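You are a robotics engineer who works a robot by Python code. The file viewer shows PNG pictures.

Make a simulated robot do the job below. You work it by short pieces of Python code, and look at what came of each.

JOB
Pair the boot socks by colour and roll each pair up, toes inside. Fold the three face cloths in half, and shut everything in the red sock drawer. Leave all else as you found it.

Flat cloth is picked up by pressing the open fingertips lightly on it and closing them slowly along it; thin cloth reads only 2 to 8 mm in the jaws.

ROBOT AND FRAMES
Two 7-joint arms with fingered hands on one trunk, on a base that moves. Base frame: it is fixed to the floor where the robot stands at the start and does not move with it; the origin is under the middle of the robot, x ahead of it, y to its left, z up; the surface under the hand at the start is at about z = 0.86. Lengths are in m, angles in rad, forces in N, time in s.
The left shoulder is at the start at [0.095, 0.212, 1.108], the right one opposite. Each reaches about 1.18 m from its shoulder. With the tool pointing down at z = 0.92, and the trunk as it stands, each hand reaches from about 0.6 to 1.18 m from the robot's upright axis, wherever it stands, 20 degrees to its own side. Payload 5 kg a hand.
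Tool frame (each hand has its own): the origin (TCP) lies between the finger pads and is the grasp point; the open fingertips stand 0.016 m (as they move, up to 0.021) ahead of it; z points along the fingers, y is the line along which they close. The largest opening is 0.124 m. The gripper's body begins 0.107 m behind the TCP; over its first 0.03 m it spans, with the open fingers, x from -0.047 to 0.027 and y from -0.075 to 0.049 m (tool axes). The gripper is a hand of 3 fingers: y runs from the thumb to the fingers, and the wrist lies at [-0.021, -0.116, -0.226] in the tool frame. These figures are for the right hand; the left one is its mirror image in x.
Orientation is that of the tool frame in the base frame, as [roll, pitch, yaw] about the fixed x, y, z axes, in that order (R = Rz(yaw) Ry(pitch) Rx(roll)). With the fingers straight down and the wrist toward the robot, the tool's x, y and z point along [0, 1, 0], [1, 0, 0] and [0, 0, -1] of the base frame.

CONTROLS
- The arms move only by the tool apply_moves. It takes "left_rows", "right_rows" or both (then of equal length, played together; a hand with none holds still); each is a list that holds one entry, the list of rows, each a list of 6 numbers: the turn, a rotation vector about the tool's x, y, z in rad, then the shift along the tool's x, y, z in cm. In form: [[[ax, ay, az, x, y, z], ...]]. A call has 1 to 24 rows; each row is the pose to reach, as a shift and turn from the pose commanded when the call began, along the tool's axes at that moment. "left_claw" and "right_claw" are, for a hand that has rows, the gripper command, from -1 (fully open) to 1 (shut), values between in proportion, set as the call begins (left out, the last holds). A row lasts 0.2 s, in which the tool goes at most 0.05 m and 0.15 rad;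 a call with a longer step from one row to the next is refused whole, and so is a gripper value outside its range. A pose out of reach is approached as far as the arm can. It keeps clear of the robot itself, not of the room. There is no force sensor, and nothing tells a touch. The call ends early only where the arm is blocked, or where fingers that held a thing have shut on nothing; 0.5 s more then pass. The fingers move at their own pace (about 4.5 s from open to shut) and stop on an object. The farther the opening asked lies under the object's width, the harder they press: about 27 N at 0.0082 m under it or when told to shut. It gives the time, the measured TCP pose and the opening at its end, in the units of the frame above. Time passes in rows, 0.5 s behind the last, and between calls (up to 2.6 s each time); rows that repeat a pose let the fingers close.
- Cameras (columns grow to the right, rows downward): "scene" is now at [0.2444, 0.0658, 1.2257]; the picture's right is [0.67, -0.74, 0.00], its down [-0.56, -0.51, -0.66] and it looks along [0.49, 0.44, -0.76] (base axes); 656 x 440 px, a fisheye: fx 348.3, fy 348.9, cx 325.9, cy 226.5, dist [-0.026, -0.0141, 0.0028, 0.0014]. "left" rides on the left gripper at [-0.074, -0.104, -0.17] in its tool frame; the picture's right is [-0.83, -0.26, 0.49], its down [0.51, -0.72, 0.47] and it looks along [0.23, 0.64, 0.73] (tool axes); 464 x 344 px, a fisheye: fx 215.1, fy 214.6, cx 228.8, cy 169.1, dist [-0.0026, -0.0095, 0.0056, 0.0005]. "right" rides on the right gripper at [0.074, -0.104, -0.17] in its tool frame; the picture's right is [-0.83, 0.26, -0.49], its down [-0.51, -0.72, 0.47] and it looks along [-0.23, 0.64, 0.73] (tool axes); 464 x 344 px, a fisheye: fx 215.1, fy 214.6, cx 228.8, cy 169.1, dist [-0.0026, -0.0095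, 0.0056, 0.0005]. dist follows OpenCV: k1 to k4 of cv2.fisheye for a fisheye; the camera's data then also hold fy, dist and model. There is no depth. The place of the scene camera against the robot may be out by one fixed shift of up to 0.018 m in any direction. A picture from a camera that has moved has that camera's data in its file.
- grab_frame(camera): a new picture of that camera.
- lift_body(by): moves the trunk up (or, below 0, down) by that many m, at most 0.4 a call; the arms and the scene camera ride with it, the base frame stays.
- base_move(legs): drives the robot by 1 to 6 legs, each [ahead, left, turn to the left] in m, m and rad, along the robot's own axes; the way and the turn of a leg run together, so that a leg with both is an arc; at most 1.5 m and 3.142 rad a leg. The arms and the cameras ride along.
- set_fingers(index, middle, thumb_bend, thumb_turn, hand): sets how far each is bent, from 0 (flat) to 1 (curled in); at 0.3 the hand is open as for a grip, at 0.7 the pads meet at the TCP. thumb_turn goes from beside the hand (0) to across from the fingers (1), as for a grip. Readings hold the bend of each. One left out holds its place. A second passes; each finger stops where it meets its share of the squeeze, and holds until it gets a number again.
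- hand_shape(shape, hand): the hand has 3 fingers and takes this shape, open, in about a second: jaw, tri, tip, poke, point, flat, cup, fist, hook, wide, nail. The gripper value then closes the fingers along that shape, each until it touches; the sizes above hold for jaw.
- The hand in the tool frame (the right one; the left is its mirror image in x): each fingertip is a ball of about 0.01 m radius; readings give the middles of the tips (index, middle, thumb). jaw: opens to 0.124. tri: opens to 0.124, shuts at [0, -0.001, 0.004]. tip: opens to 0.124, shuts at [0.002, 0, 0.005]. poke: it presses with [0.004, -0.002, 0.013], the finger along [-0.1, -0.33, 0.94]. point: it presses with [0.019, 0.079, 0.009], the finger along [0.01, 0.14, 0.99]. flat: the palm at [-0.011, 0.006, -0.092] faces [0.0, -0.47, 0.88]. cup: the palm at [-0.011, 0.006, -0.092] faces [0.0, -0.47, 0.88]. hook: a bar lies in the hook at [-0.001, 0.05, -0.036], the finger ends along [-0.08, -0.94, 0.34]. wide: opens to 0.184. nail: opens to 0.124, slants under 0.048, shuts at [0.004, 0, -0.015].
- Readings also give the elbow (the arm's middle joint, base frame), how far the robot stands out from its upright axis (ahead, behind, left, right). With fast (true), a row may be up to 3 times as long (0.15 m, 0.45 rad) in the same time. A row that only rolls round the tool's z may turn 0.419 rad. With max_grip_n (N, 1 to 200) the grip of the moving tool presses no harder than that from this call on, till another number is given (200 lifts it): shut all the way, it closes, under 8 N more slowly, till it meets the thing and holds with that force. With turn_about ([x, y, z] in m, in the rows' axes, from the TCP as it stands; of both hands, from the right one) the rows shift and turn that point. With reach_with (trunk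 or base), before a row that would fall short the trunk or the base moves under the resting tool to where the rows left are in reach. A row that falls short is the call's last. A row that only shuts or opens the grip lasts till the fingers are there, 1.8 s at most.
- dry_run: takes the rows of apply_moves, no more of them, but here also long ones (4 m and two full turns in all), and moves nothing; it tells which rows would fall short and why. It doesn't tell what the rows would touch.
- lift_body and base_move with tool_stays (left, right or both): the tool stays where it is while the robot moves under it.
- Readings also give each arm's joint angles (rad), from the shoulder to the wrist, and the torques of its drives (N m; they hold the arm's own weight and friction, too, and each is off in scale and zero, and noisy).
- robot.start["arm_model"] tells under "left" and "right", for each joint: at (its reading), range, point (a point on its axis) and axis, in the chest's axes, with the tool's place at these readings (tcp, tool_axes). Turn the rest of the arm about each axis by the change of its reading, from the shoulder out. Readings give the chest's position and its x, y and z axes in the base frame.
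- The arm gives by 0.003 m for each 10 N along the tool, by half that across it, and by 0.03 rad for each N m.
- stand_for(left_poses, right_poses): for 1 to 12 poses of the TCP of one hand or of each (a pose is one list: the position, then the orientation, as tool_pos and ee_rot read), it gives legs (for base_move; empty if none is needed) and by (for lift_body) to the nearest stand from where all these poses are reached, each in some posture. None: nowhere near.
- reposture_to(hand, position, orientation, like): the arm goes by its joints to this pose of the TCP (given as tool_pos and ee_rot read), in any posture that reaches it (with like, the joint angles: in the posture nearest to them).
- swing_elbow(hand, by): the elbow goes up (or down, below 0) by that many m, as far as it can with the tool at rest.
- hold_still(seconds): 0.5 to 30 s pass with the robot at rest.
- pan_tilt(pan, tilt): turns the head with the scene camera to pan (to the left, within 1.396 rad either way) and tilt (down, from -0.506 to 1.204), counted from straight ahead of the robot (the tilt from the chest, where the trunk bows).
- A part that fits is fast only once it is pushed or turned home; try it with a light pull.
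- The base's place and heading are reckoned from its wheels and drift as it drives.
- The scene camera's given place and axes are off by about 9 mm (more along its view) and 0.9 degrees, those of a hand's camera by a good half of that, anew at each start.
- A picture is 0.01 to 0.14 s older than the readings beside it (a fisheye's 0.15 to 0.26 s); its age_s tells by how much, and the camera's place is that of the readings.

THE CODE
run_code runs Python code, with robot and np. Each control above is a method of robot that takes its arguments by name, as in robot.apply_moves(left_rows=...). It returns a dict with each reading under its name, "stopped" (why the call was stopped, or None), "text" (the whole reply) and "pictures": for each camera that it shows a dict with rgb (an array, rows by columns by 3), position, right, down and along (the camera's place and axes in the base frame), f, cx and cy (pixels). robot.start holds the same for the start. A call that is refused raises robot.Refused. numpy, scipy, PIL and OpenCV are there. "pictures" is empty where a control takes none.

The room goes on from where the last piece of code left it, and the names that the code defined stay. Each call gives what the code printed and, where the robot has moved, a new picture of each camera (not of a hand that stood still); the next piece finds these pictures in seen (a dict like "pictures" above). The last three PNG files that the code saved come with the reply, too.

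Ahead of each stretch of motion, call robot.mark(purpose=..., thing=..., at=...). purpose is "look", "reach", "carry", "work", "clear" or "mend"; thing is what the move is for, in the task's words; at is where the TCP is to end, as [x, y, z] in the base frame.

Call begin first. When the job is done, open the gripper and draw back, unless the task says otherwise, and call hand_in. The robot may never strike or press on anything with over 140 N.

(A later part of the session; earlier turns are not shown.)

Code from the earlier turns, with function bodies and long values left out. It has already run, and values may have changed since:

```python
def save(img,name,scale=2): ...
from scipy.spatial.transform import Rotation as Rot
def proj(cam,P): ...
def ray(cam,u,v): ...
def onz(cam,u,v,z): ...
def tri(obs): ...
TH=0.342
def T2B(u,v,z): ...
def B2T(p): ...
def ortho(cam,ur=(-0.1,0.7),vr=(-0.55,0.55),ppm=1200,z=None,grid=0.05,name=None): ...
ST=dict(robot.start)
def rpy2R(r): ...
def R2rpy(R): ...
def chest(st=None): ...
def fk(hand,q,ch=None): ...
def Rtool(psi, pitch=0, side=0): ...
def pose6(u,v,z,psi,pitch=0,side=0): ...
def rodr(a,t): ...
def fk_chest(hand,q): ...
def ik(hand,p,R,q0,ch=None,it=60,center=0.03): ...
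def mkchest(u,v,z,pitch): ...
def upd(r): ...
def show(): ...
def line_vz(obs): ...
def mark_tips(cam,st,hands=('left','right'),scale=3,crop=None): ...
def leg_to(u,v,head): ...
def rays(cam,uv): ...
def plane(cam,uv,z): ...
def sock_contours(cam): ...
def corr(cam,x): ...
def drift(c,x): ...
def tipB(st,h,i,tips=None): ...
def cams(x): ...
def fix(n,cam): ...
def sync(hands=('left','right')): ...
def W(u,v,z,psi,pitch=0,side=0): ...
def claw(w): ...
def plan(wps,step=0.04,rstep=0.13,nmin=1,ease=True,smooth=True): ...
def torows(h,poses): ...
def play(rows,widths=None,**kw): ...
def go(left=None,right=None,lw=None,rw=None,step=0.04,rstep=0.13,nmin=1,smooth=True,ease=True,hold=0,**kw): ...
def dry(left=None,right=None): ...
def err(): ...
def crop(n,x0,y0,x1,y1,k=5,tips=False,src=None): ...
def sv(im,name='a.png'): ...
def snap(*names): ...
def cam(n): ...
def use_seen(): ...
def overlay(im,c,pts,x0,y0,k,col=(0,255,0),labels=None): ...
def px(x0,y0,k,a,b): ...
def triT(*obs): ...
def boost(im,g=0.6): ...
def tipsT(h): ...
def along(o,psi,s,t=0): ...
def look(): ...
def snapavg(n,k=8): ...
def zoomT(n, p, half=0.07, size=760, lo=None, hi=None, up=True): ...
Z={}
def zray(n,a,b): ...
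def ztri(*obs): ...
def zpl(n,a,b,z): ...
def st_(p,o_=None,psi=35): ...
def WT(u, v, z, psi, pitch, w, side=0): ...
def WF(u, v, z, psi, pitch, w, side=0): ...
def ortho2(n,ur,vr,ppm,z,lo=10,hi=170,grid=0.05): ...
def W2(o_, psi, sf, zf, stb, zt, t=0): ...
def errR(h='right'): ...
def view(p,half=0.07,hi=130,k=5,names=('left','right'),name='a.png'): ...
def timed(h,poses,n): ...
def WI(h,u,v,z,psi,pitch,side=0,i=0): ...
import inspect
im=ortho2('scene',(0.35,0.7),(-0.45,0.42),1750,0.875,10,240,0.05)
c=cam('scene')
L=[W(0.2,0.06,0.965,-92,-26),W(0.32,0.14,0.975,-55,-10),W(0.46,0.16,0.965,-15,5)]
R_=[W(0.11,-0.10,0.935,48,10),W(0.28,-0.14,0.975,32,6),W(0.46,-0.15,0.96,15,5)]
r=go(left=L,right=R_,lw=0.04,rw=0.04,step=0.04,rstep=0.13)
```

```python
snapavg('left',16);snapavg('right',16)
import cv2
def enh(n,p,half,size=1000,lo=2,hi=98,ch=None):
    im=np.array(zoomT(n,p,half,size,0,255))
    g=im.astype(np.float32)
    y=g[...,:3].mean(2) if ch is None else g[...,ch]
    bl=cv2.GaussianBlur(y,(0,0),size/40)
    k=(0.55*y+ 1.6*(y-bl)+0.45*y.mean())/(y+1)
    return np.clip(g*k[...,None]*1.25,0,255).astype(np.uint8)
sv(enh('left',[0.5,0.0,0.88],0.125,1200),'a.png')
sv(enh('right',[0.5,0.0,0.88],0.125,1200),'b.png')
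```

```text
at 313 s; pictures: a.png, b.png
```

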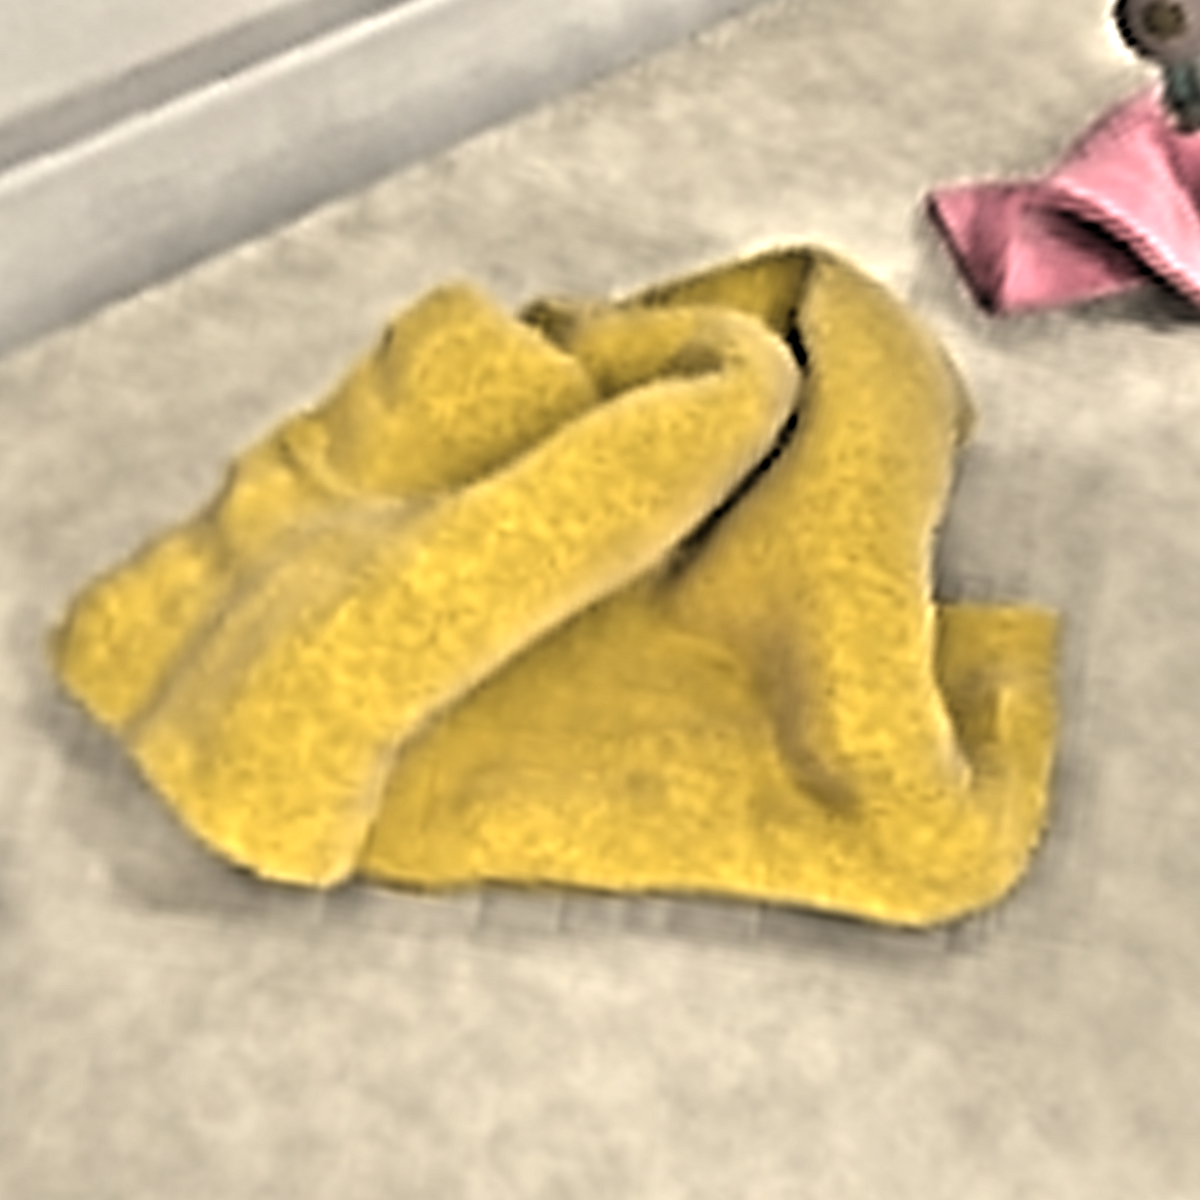

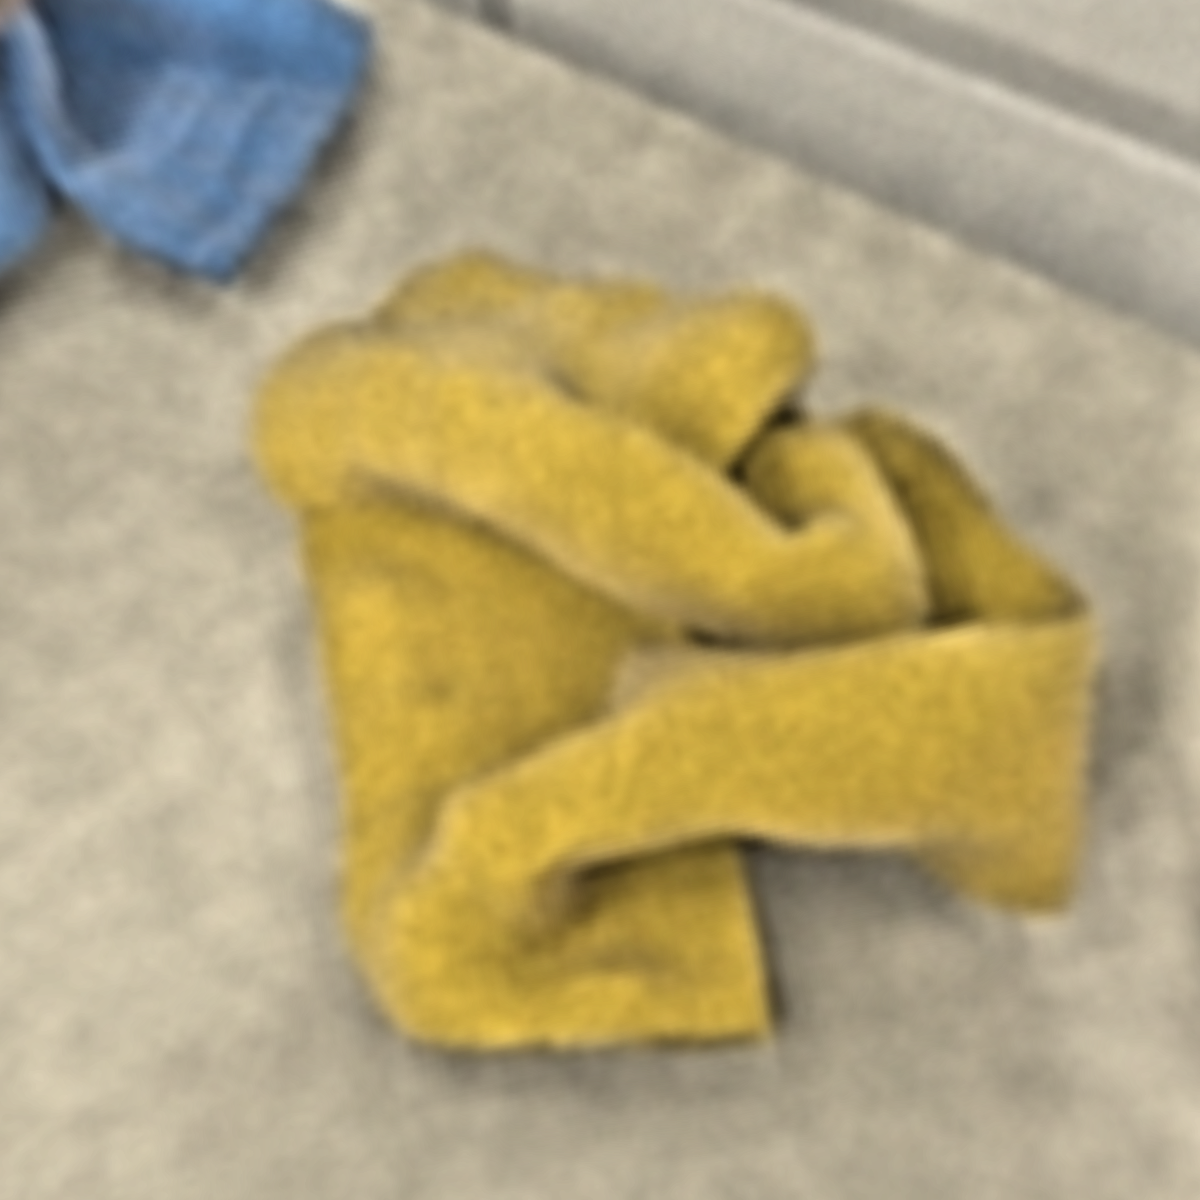

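```python
print('A',ztri(('left',1058,610),('right',770,1035)))
print('A z',zpl('left',1058,610,0.863),zpl('right',770,1035,0.863))
print('B',ztri(('left',50,645),('right',470,255)))
for z in (0.863,0.88,0.9): print(z,zpl('left',50,645,z),zpl('left',130,740,z),zpl('left',210,520,z))
print('top back',ztri(('left',460,285),('right',800,305)))
print('arch top',ztri(('left',812,250),('right',1090,610)))
print('front bump',ztri(('left',960,915),('right',395,1025)))
print('left ridge',ztri(('left',300,885),('right',265,470)))
```

```text
A (array([ 0.442, -0.076,  0.876]), [0.0013, 0.0013])
A z [ 0.444 -0.085  0.863] [ 0.447 -0.075  0.863]
B (array([0.575, 0.094, 0.865]), [0.0019, 0.0019])
0.863 [0.574 0.094 0.863] [0.542 0.092 0.863] [0.583 0.049 0.863]
0.88 [0.561 0.095 0.88 ] [0.531 0.093 0.88 ] [0.569 0.053 0.88 ]
0.9 [0.545 0.096 0.9  ] [0.518 0.094 0.9  ] [0.553 0.058 0.9  ]
top back (array([ 0.558, -0.009,  0.922]), [0.0008, 0.0008])
arch top (array([ 0.534, -0.086,  0.905]), [0.002, 0.002])
front bump (array([ 0.408, -0.016,  0.863]), [0.0007, 0.0007])
left ridge (array([0.487, 0.083, 0.876]), [0.001, 0.001])
at 313 s; pictures: none, as the robot has not moved
```

```python
for psl in (-90,-70,-50,-30):
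    print(psl); dry(left=[W(0.553,0.075,0.8725,psl,-2)],right=[W(0.445,-0.05,0.8725,35,-2)])
def P6(P): return list(P[0])+list(Rot.from_matrix(P[1]).as_euler('xyz'))
print(robot.stand_for(left_poses=[P6(W(0.553,0.075,0.8725,-70,-2))],right_poses=[P6(W(0.445,-0.05,0.8725,35,-2))])['text'])
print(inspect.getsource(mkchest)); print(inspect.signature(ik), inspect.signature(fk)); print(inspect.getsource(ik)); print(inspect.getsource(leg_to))
am=robot.start['arm_model']['left']; print(am)
```

```text
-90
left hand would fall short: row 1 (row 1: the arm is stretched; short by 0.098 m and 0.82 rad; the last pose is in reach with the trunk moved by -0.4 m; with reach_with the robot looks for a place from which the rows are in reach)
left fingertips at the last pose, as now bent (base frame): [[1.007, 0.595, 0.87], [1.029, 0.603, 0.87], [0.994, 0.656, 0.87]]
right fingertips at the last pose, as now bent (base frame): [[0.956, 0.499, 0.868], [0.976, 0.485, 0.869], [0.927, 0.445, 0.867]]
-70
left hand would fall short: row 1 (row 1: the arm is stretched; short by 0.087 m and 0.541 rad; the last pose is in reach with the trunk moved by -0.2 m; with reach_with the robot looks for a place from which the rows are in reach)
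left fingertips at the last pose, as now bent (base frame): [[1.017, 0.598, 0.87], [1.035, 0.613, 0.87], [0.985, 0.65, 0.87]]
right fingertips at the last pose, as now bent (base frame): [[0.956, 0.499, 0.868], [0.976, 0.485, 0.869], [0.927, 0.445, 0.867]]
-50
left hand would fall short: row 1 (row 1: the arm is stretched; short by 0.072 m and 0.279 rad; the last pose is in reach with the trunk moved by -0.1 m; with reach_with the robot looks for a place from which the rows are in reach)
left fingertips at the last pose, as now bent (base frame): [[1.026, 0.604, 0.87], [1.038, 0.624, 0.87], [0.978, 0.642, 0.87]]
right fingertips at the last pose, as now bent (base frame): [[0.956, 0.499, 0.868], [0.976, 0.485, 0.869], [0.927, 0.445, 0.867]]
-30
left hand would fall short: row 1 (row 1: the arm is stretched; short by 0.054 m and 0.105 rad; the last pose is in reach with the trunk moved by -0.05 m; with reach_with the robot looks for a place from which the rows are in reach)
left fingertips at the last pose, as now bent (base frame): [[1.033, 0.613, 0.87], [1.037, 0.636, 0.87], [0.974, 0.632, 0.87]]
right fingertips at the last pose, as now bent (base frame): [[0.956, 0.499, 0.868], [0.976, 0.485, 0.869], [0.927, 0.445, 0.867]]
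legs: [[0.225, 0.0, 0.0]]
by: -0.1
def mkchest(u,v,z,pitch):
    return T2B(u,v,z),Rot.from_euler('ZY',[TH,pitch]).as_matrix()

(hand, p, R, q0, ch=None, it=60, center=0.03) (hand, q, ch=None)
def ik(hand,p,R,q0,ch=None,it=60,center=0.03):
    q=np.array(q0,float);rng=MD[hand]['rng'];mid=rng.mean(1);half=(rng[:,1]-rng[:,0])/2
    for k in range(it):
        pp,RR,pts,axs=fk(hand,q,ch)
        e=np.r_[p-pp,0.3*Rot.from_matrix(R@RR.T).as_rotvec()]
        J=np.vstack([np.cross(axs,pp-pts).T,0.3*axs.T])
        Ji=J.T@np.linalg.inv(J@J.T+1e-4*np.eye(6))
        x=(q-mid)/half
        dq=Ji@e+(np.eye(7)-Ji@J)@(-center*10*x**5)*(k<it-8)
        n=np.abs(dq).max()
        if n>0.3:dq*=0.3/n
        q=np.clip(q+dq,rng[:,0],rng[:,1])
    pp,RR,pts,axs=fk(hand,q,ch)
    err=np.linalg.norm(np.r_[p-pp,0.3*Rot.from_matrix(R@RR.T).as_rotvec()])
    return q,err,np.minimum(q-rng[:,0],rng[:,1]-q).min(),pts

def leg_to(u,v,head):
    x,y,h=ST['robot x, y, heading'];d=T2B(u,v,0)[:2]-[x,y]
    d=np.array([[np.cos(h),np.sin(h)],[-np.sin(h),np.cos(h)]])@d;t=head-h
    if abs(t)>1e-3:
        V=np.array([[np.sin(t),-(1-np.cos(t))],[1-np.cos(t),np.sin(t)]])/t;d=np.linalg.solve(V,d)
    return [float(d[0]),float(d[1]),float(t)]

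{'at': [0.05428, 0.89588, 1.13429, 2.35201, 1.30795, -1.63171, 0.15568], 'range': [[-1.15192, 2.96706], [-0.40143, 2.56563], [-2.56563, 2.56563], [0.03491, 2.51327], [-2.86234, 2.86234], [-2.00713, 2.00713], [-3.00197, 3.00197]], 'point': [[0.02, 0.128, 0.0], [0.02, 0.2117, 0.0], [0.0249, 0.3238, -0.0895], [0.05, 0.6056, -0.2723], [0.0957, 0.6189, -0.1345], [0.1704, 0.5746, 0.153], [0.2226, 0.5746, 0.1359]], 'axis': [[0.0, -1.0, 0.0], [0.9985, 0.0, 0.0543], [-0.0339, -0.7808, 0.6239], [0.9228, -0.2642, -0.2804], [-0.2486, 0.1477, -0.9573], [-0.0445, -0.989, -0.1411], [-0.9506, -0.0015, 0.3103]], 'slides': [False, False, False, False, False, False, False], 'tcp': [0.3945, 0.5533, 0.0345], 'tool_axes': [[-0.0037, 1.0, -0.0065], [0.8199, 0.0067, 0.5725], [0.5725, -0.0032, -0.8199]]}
at 313 s; pictures: scene
```

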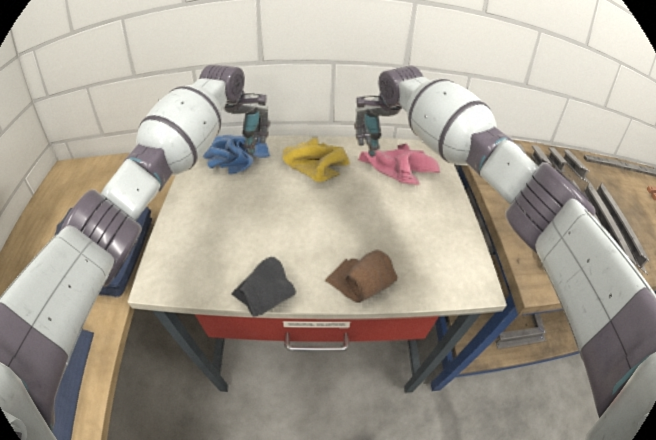

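```python
robot.mark(purpose='reach',thing='yellow face cloth',at=list(T2B(0.46,-0.15,0.96)))
leg=leg_to(-0.30,0.0,TH); print(leg)
r=upd(robot.base_move(legs=[leg],tool_stays='both')); sync(['left','right'])
print(r['stopped'], B2T(np.r_[ST['robot x, y, heading'][:2],0]), ST['robot x, y, heading'], ST['stands out'])
show()
snapavg('scene',8);snapavg('left',6);snapavg('right',6)
sv(ortho2('scene',(0.3,0.7),(-0.45,0.42),1750,0.865,10,240,0.05),'a.png')
view([0.5,0.0,0.88],half=0.14,hi=240,name='b.png')
```

```text
[0.16963216963367408, 0.003641970860597633, 0.013000000000000012]
None [-0.30798143 -0.00192304  0.        ] [0.2185, 0.2639, 0.344] [0.85, 0.26, 0.54, 0.58]
left T [0.4558 0.1607 0.9656] w 0.0418 elbow [0.01 0.44 1.1 ] q [0.902, 0.56, -0.726, 1.604, 0.684, -1.346, 0.389]
right T [ 0.4559 -0.1512  0.9591] w 0.0408 elbow [ 0.04 -0.49  1.18] q [1.129, 0.679, -1.117, 1.595, 0.834, -1.173, 0.592]
at 317 s; pictures: scene, right, left, a.png, b.png
```

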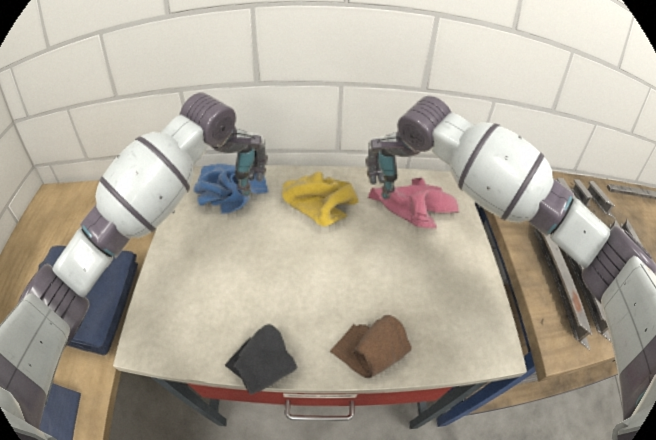

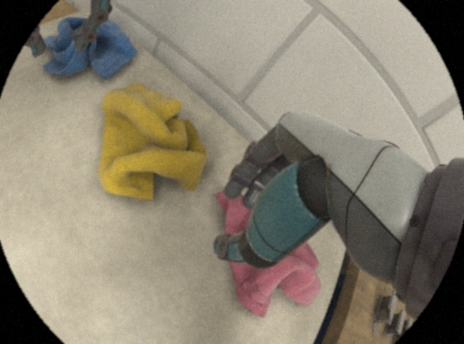

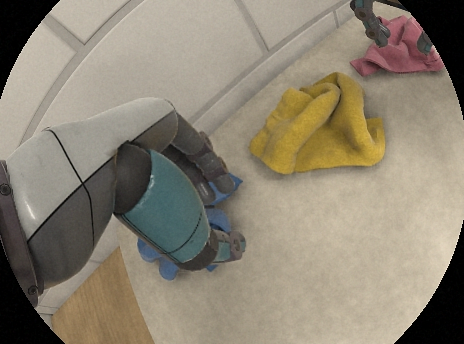

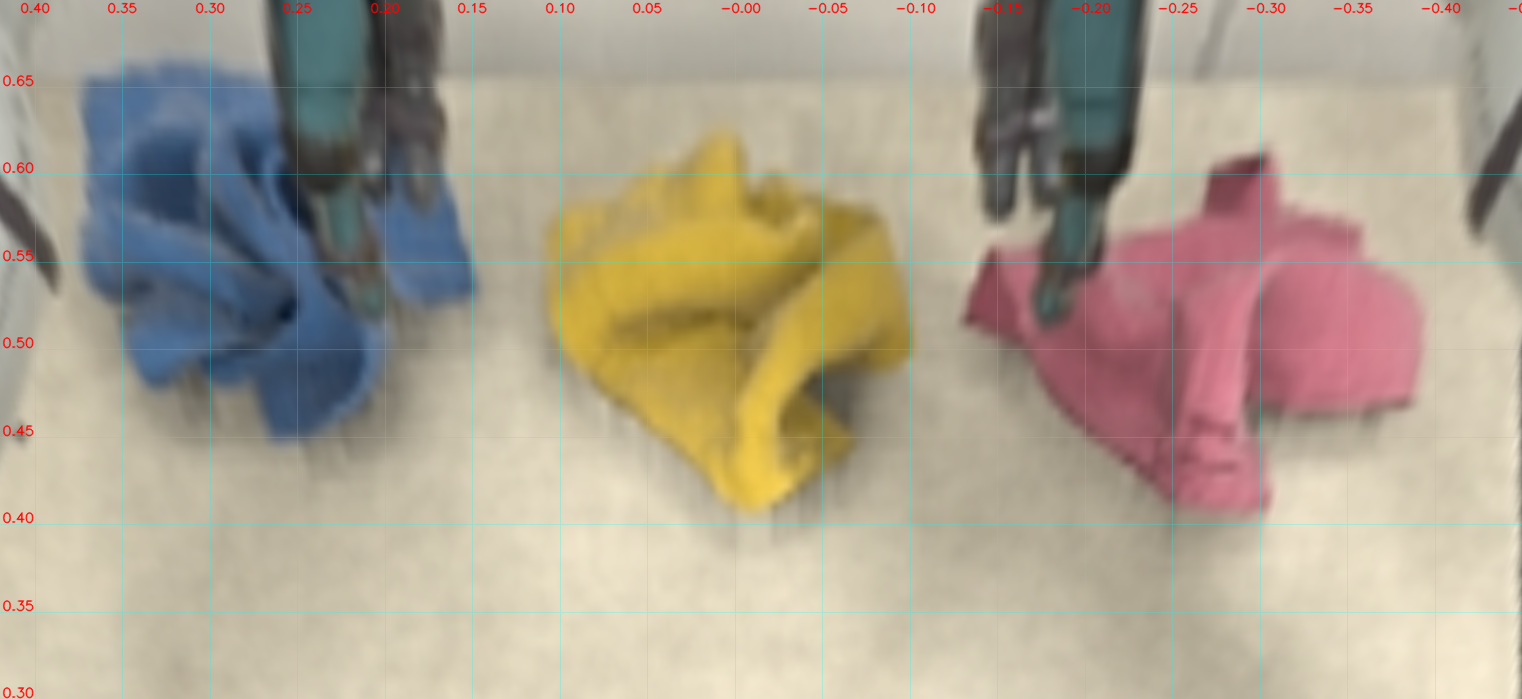

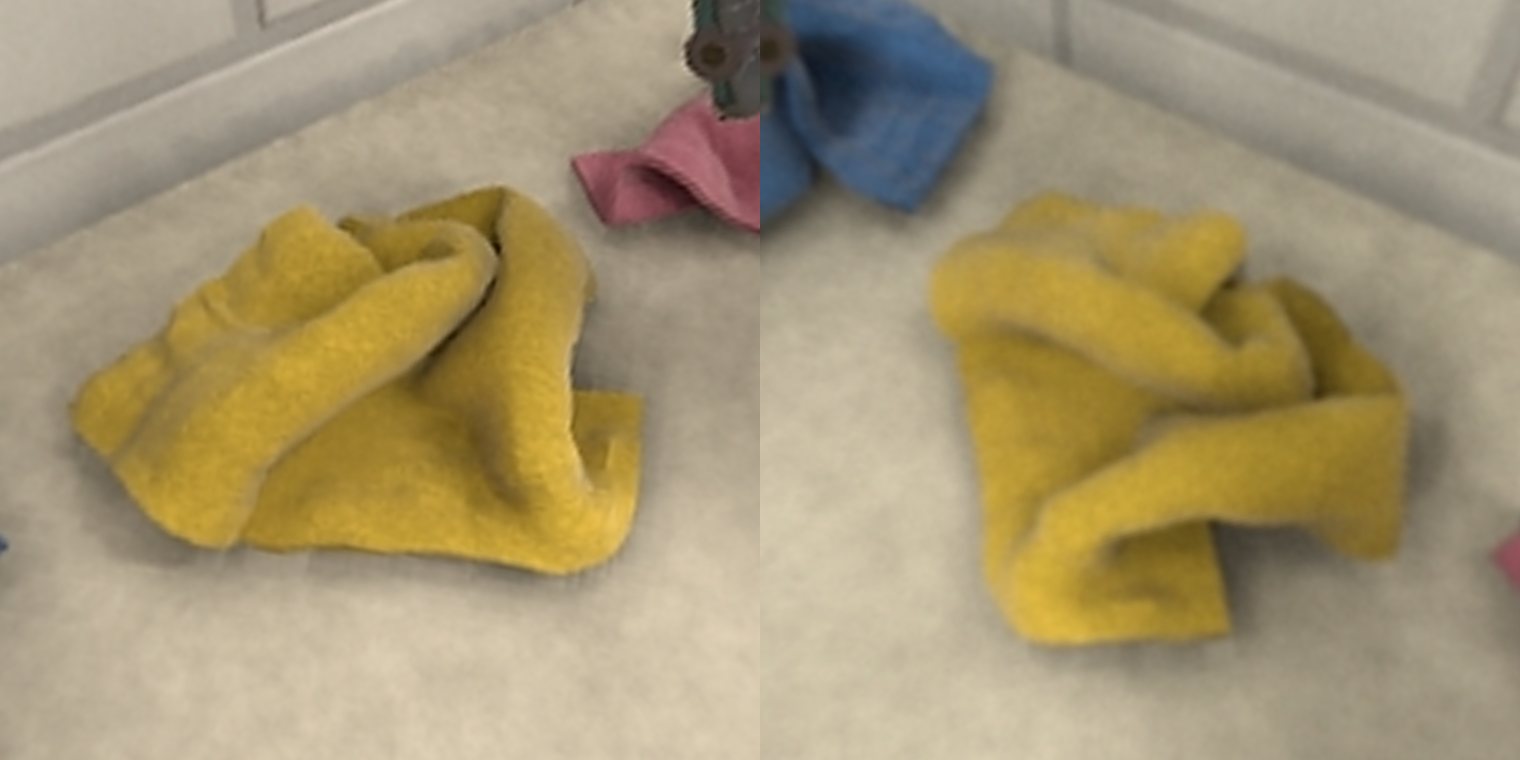

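```python
enh('left',[0.5,0.0,0.88],0.14,760);enh('right',[0.5,0.0,0.88],0.14,760)
print('A',ztri(('left',643,393),('right',1228-760,634)))
print('B',ztri(('left',70,412),('right',1050-760,192)), zpl('left',70,412,0.864))
Lh=W(0.548,0.055,0.935,-85,-2); Rh=W(0.437,-0.043,0.935,112,-2)
Lm=W(0.50,0.115,0.965,-50,2); Rm=W(0.445,-0.10,0.96,65,2)
d=dry(left=[Lm,Lh,W(0.548,0.055,0.872,-85,-2)],right=[Rm,Rh,W(0.437,-0.043,0.872,112,-2)])
for h,P in (('left',Lh),('right',Rh)):
    q,e,m,pts=ik(h,P[0],P[1],ST[h+'_joint angles']); print(h,q.round(2),e,m,[B2T(p).round(3) for p in pts[3:]])
```

```text
A (array([ 0.438, -0.074,  0.877]), [0.0003, 0.0003])
B (array([0.569, 0.096, 0.866]), [0.0016, 0.0016]) [0.569 0.096 0.864]
every row is in reach
left fingertips at the last pose, as now bent (base frame): [[1.011, 0.574, 0.868], [1.032, 0.583, 0.868], [0.993, 0.633, 0.868]]
right fingertips at the last pose, as now bent (base frame): [[0.908, 0.492, 0.868], [0.926, 0.508, 0.869], [0.954, 0.452, 0.867]]
left [ 1.25  0.24 -0.92  0.72  1.53 -1.29 -1.25] 2.5052847366935005e-16 0.6450319039367067 [array([0.132, 0.297, 1.188]), array([0.275, 0.278, 1.163]), array([0.558, 0.18 , 1.156]), array([0.561, 0.146, 1.114])]
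right [ 1.24  0.38 -1.15  1.03  1.76 -1.43 -1.45] 3.316787188198191e-16 0.5739693823713021 [array([ 0.114, -0.36 ,  1.186]), array([ 0.25 , -0.311,  1.165]), array([ 0.503, -0.15 ,  1.156]), array([ 0.49 , -0.117,  1.114])]
at 317 s; pictures: scene
```

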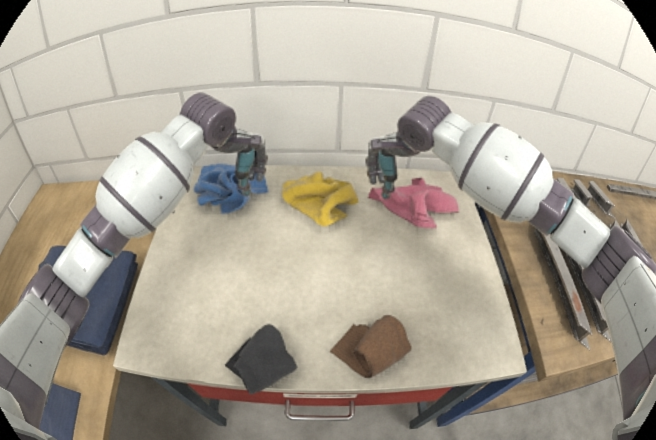

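```python
Lh=W(0.550,0.055,0.94,-80,-2); Rh=W(0.435,-0.042,0.935,112,-2)
robot.mark(purpose='reach',thing='yellow face cloth',at=list(T2B(0.435,-0.042,0.872)))
r=go(left=[Lm,Lh],right=[Rm,Rh],lw=0.035,rw=0.035,step=0.04,rstep=0.14)
show(); print(tipsT('left'),tipsT('right'))
snapavg('scene',4);snapavg('left',6);snapavg('right',6)
def both(p1,p2,half,name='a.png',size=760):
    sv(np.hstack([enh('left',p1,half,size),enh('right',p2,half,size)]),name)
both([0.54,0.06,0.88],[0.44,-0.04,0.88],0.09)
```

```text
left T [0.5504 0.0547 0.94  ] w 0.034 elbow [0.12 0.3  1.17] q [1.182, 0.232, -0.757, 0.785, 1.363, -1.307, -1.143]
right T [ 0.4346 -0.0425  0.9354] w 0.034 elbow [ 0.11 -0.36  1.18] q [1.227, 0.377, -1.127, 1.04, 1.742, -1.445, -1.44]
[array([0.5478, 0.0269, 0.9359]), array([0.57  , 0.0309, 0.9351]), array([0.5459, 0.0828, 0.9353])] [array([ 0.417 , -0.0212,  0.9312]), array([ 0.4391, -0.0115,  0.9315]), array([ 0.4448, -0.068 ,  0.9302])]
at 320 s; pictures: scene, right, left, a.png
```

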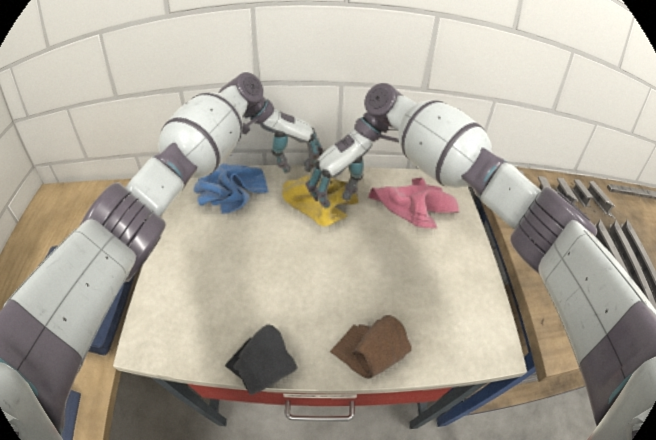

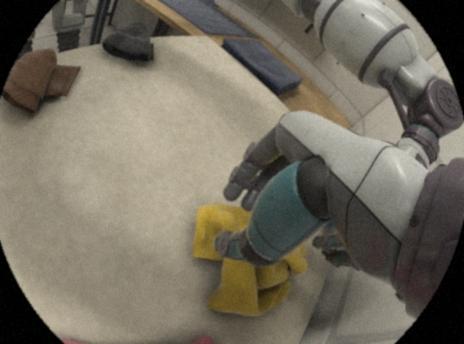

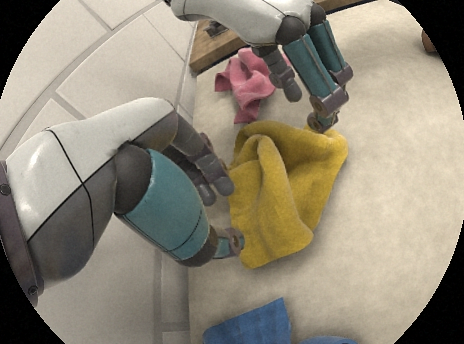

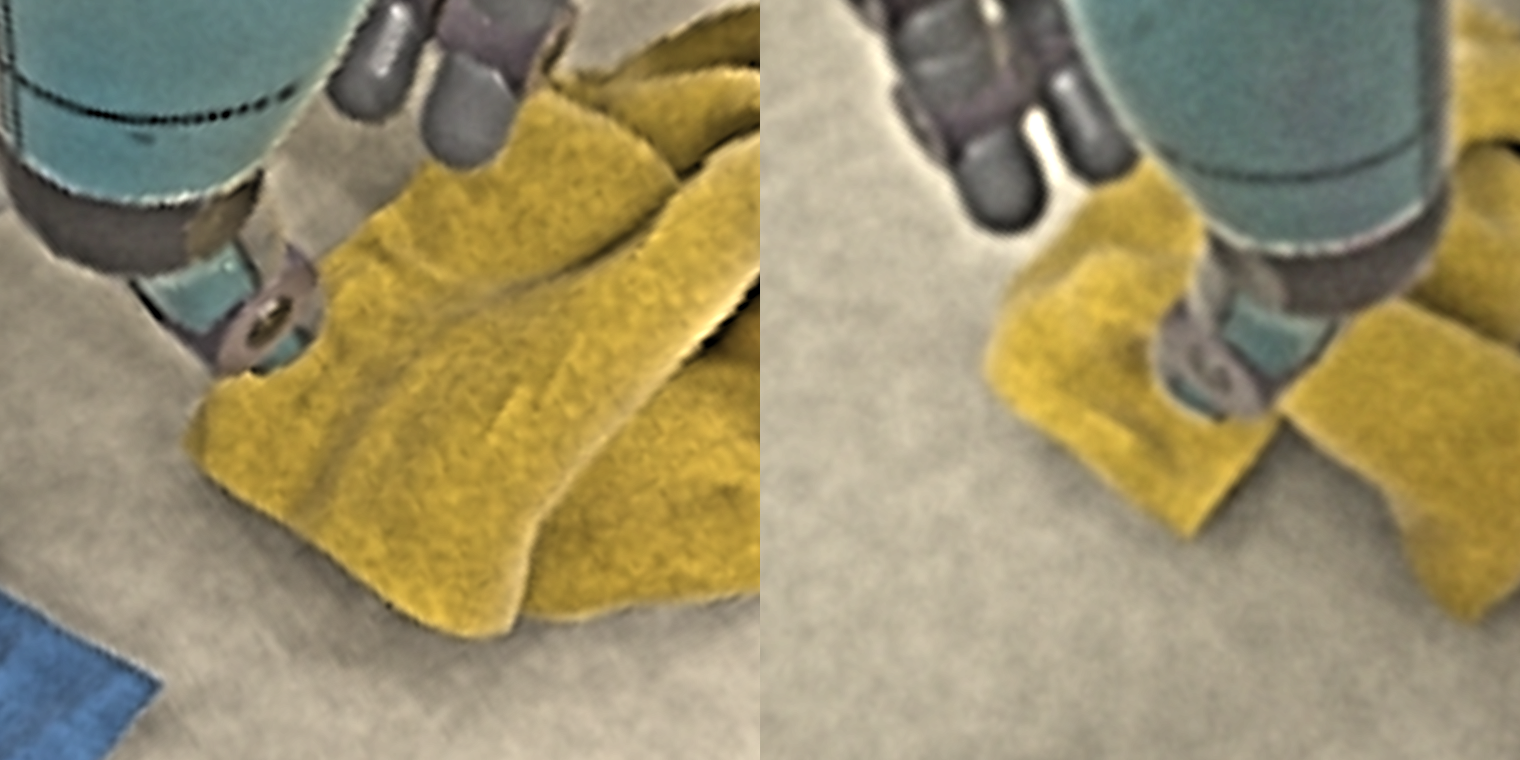

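```python
def tipsAt(h,P,w):
    s=1 if h=='right' else -1
    y=w/2+0.0105
    return [B2T(P[0]+P[1]@np.array(t)) for t in ([s*0.0085,y,0.0045],[-s*0.0155,y,0.0045],[0,-y,0.004])]
def zpx(n,p):
    P,rt,dn,half,size,c=Z[n];o=c['position'];d=T2B(*p)-o;ax=(P-o);L=np.linalg.norm(ax);ax=ax/L
    q=d*L/(d@ax)+o-P
    return ((q@rt/half+1)/2*(size-1),(q@dn/half+1)/2*(size-1))
def landing(n,p,half,marks,size=760,zs=(0.863,0.885)):
    im=np.ascontiguousarray(enh(n,p,half,size))
    for t in marks:
        a=zpx(n,[t[0],t[1],zs[0]]);b=zpx(n,[t[0],t[1],zs[1]])
        cv2.circle(im,(int(a[0]),int(a[1])),8,(255,0,0),2);cv2.line(im,(int(a[0]),int(a[1])),(int(b[0]),int(b[1])),(255,0,0),1)
    return im
Lg=W(0.550,0.055,0.872,-80,-2); Rg=W(0.437,-0.040,0.872,112,-2)
sv(np.hstack([landing('left',[0.54,0.06,0.88],0.09,tipsAt('left',Lg,0.035)),landing('right',[0.44,-0.04,0.88],0.09,tipsAt('right',Rg,0.035))]))
for z in (0.863,0.875): print(zpl('left',190,440,z),zpl('left',320,262,z),zpl('left',430,160,z),zpl('right',1190-760,538,z),zpl('right',990-760,380,z))
```

```text
[0.57  0.097 0.863] [0.583 0.037 0.863] [ 0.584 -0.009  0.863] [ 0.443 -0.075  0.863] [ 0.406 -0.021  0.863]
[0.564 0.1   0.875] [0.576 0.043 0.875] [ 0.578 -0.001  0.875] [ 0.441 -0.08   0.875] [ 0.406 -0.028  0.875]
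at 320 s; pictures: a.png
```

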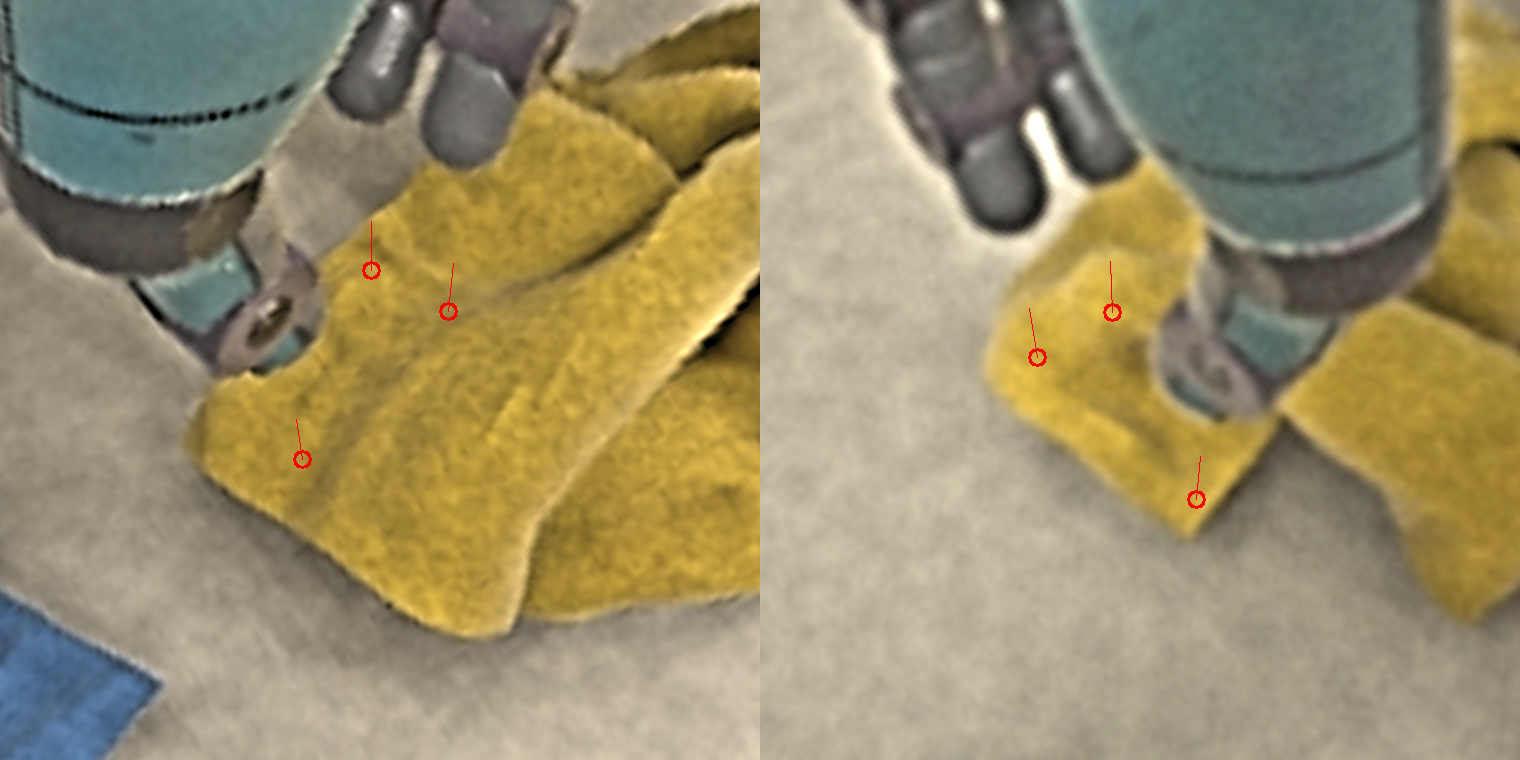

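```python
Lg=W(0.552,0.057,0.872,-80,-2); Rg=W(0.435,-0.038,0.872,112,-2)
robot.mark(purpose='reach',thing='yellow face cloth',at=list(T2B(0.435,-0.038,0.872)))
r=go(left=[Lg],right=[Rg],step=0.015)
show(); print(tipsT('left'),tipsT('right'))
snap('left','right')
both([0.55,0.06,0.87],[0.44,-0.04,0.87],0.07)
```

```text
left T [0.5514 0.0553 0.8822] w 0.034 elbow [0.12 0.27 1.16] q [1.162, 0.175, -0.735, 0.618, 1.37, -1.248, -1.283]
right T [ 0.4333 -0.037   0.8758] w 0.0347 elbow [ 0.11 -0.34  1.16] q [1.171, 0.325, -1.126, 0.932, 1.709, -1.405, -1.527]
[array([0.5478, 0.0284, 0.8797]), array([0.5711, 0.0314, 0.8778]), array([0.5469, 0.0833, 0.877 ])] [array([ 0.4158, -0.0156,  0.8715]), array([ 0.4382, -0.0065,  0.8731]), array([ 0.4442, -0.0635,  0.8703])]
at 322 s; pictures: scene, right, left, a.png
```

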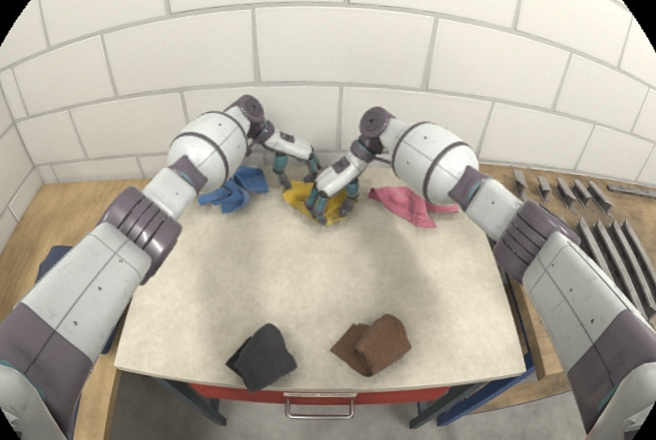

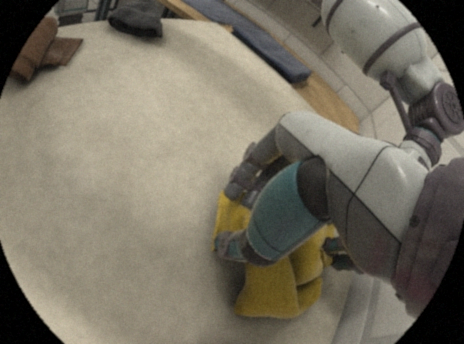

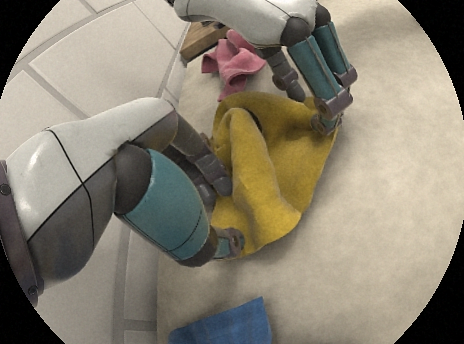

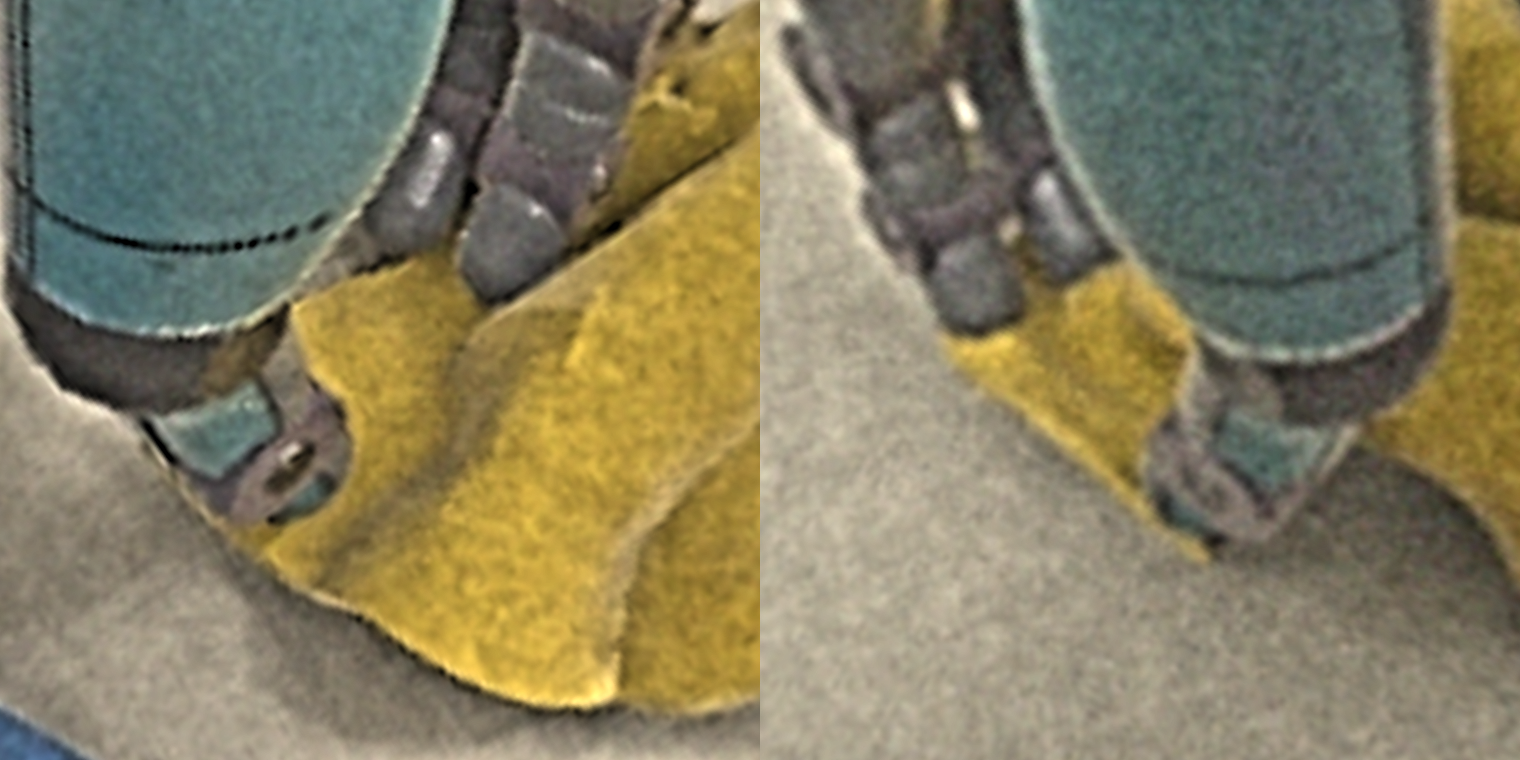

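```python
Lg=W(0.552,0.056,0.8775,-80,-2); Rg=W(0.434,-0.0375,0.8725,112,-2)
robot.mark(purpose='work',thing='yellow face cloth',at=list(T2B(0.40,-0.06,0.96)))
r=play({'left':timed('left',[Lg,Lg],[1,8]),'right':timed('right',[Rg,Rg],[1,8])},{'left':0,'right':0})
show(); print(tipsT('left'),tipsT('right'))
snap('left','right')
both([0.55,0.06,0.87],[0.44,-0.04,0.87],0.07)
```

```text
left T [0.5524 0.0555 0.8807] w 0.0003 elbow [0.12 0.27 1.16] q [1.164, 0.18, -0.74, 0.639, 1.358, -1.25, -1.265]
right T [ 0.4337 -0.0373  0.8764] w 0.0 elbow [ 0.11 -0.34  1.16] q [1.175, 0.332, -1.124, 0.951, 1.707, -1.405, -1.518]
[array([0.5473, 0.0379, 0.8791]), array([0.5722, 0.0534, 0.8762]), array([0.5508, 0.0599, 0.8771])] [array([ 0.4233, -0.0371,  0.8713]), array([ 0.4455, -0.0261,  0.8727]), array([ 0.4394, -0.0469,  0.8718])]
at 324 s; pictures: scene, right, left, a.png
```

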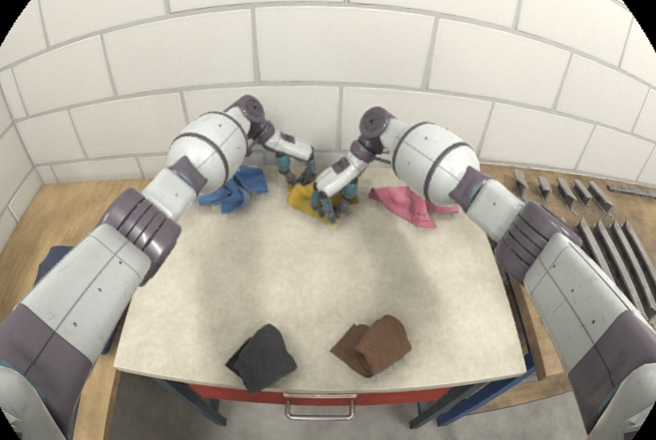

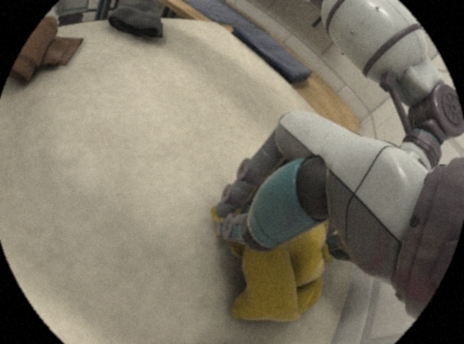

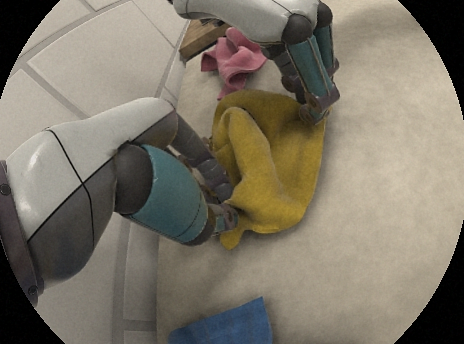

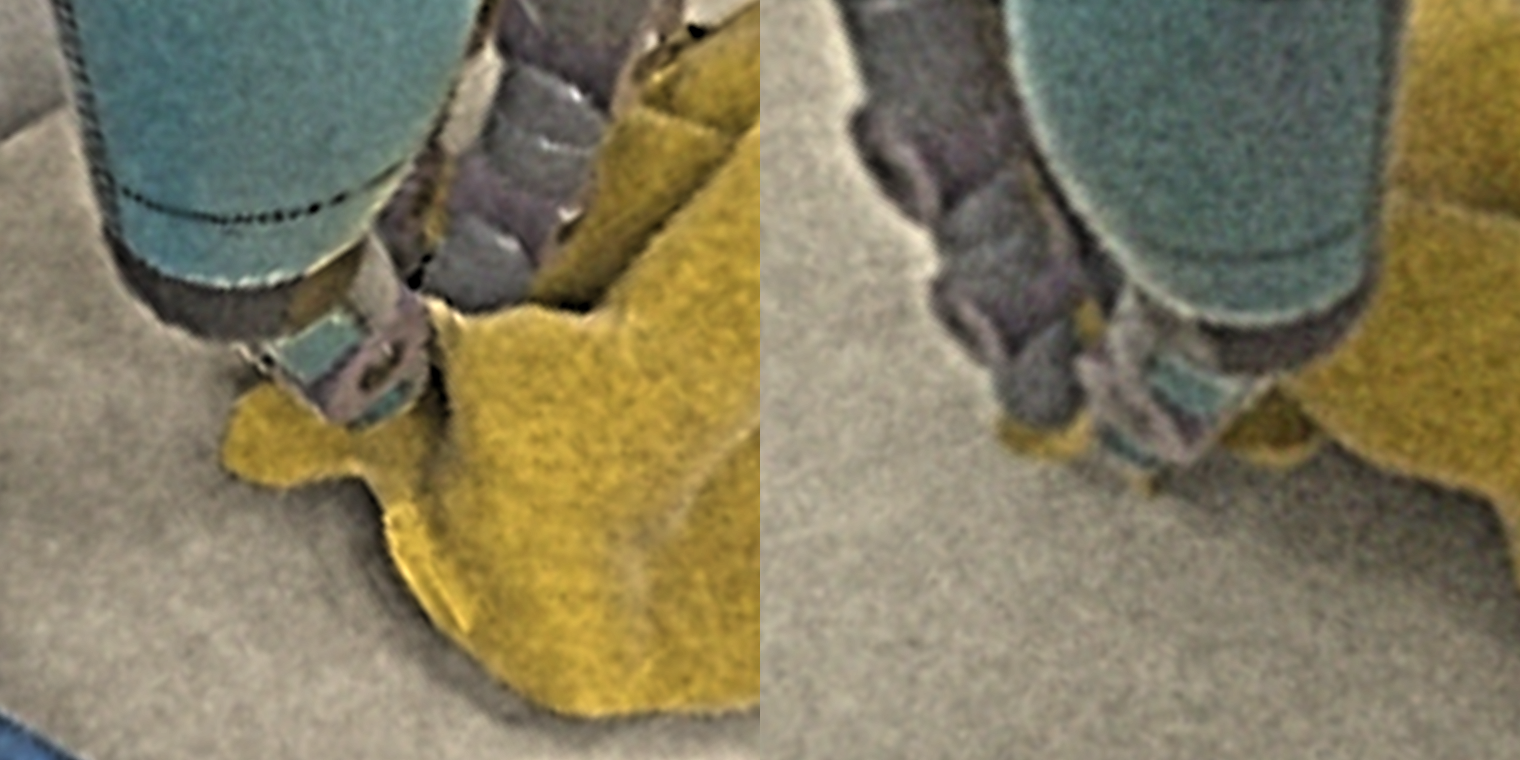

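```python
L=[W(0.545,0.058,0.93,-80,-2),W(0.49,0.08,1.01,-82,-4),W(0.43,0.09,1.07,-85,-8)]
R_=[W(0.432,-0.042,0.925,110,-2),W(0.43,-0.075,1.01,100,-4),W(0.43,-0.10,1.07,90,-8)]
r=go(left=L,right=R_,step=0.03,rstep=0.13)
show()
snapavg('scene',4);snapavg('left',4);snapavg('right',4)
both([0.45,0.0,0.97],[0.45,0.0,0.97],0.17)
sv(enh('scene',[0.45,0,0.97],0.22,1000),'b.png')
```

```text
left T [0.4294 0.0884 1.0712] w 0.0 elbow [0.06 0.42 1.14] q [1.047, 0.497, -0.651, 1.422, 1.496, -1.457, -0.876]
right T [ 0.4293 -0.0984  1.0722] w 0.0 elbow [ 0.07 -0.46  1.21] q [1.234, 0.611, -0.991, 1.368, 1.784, -1.314, -0.997]
at 327 s; pictures: scene, right, left, a.png, b.png
```

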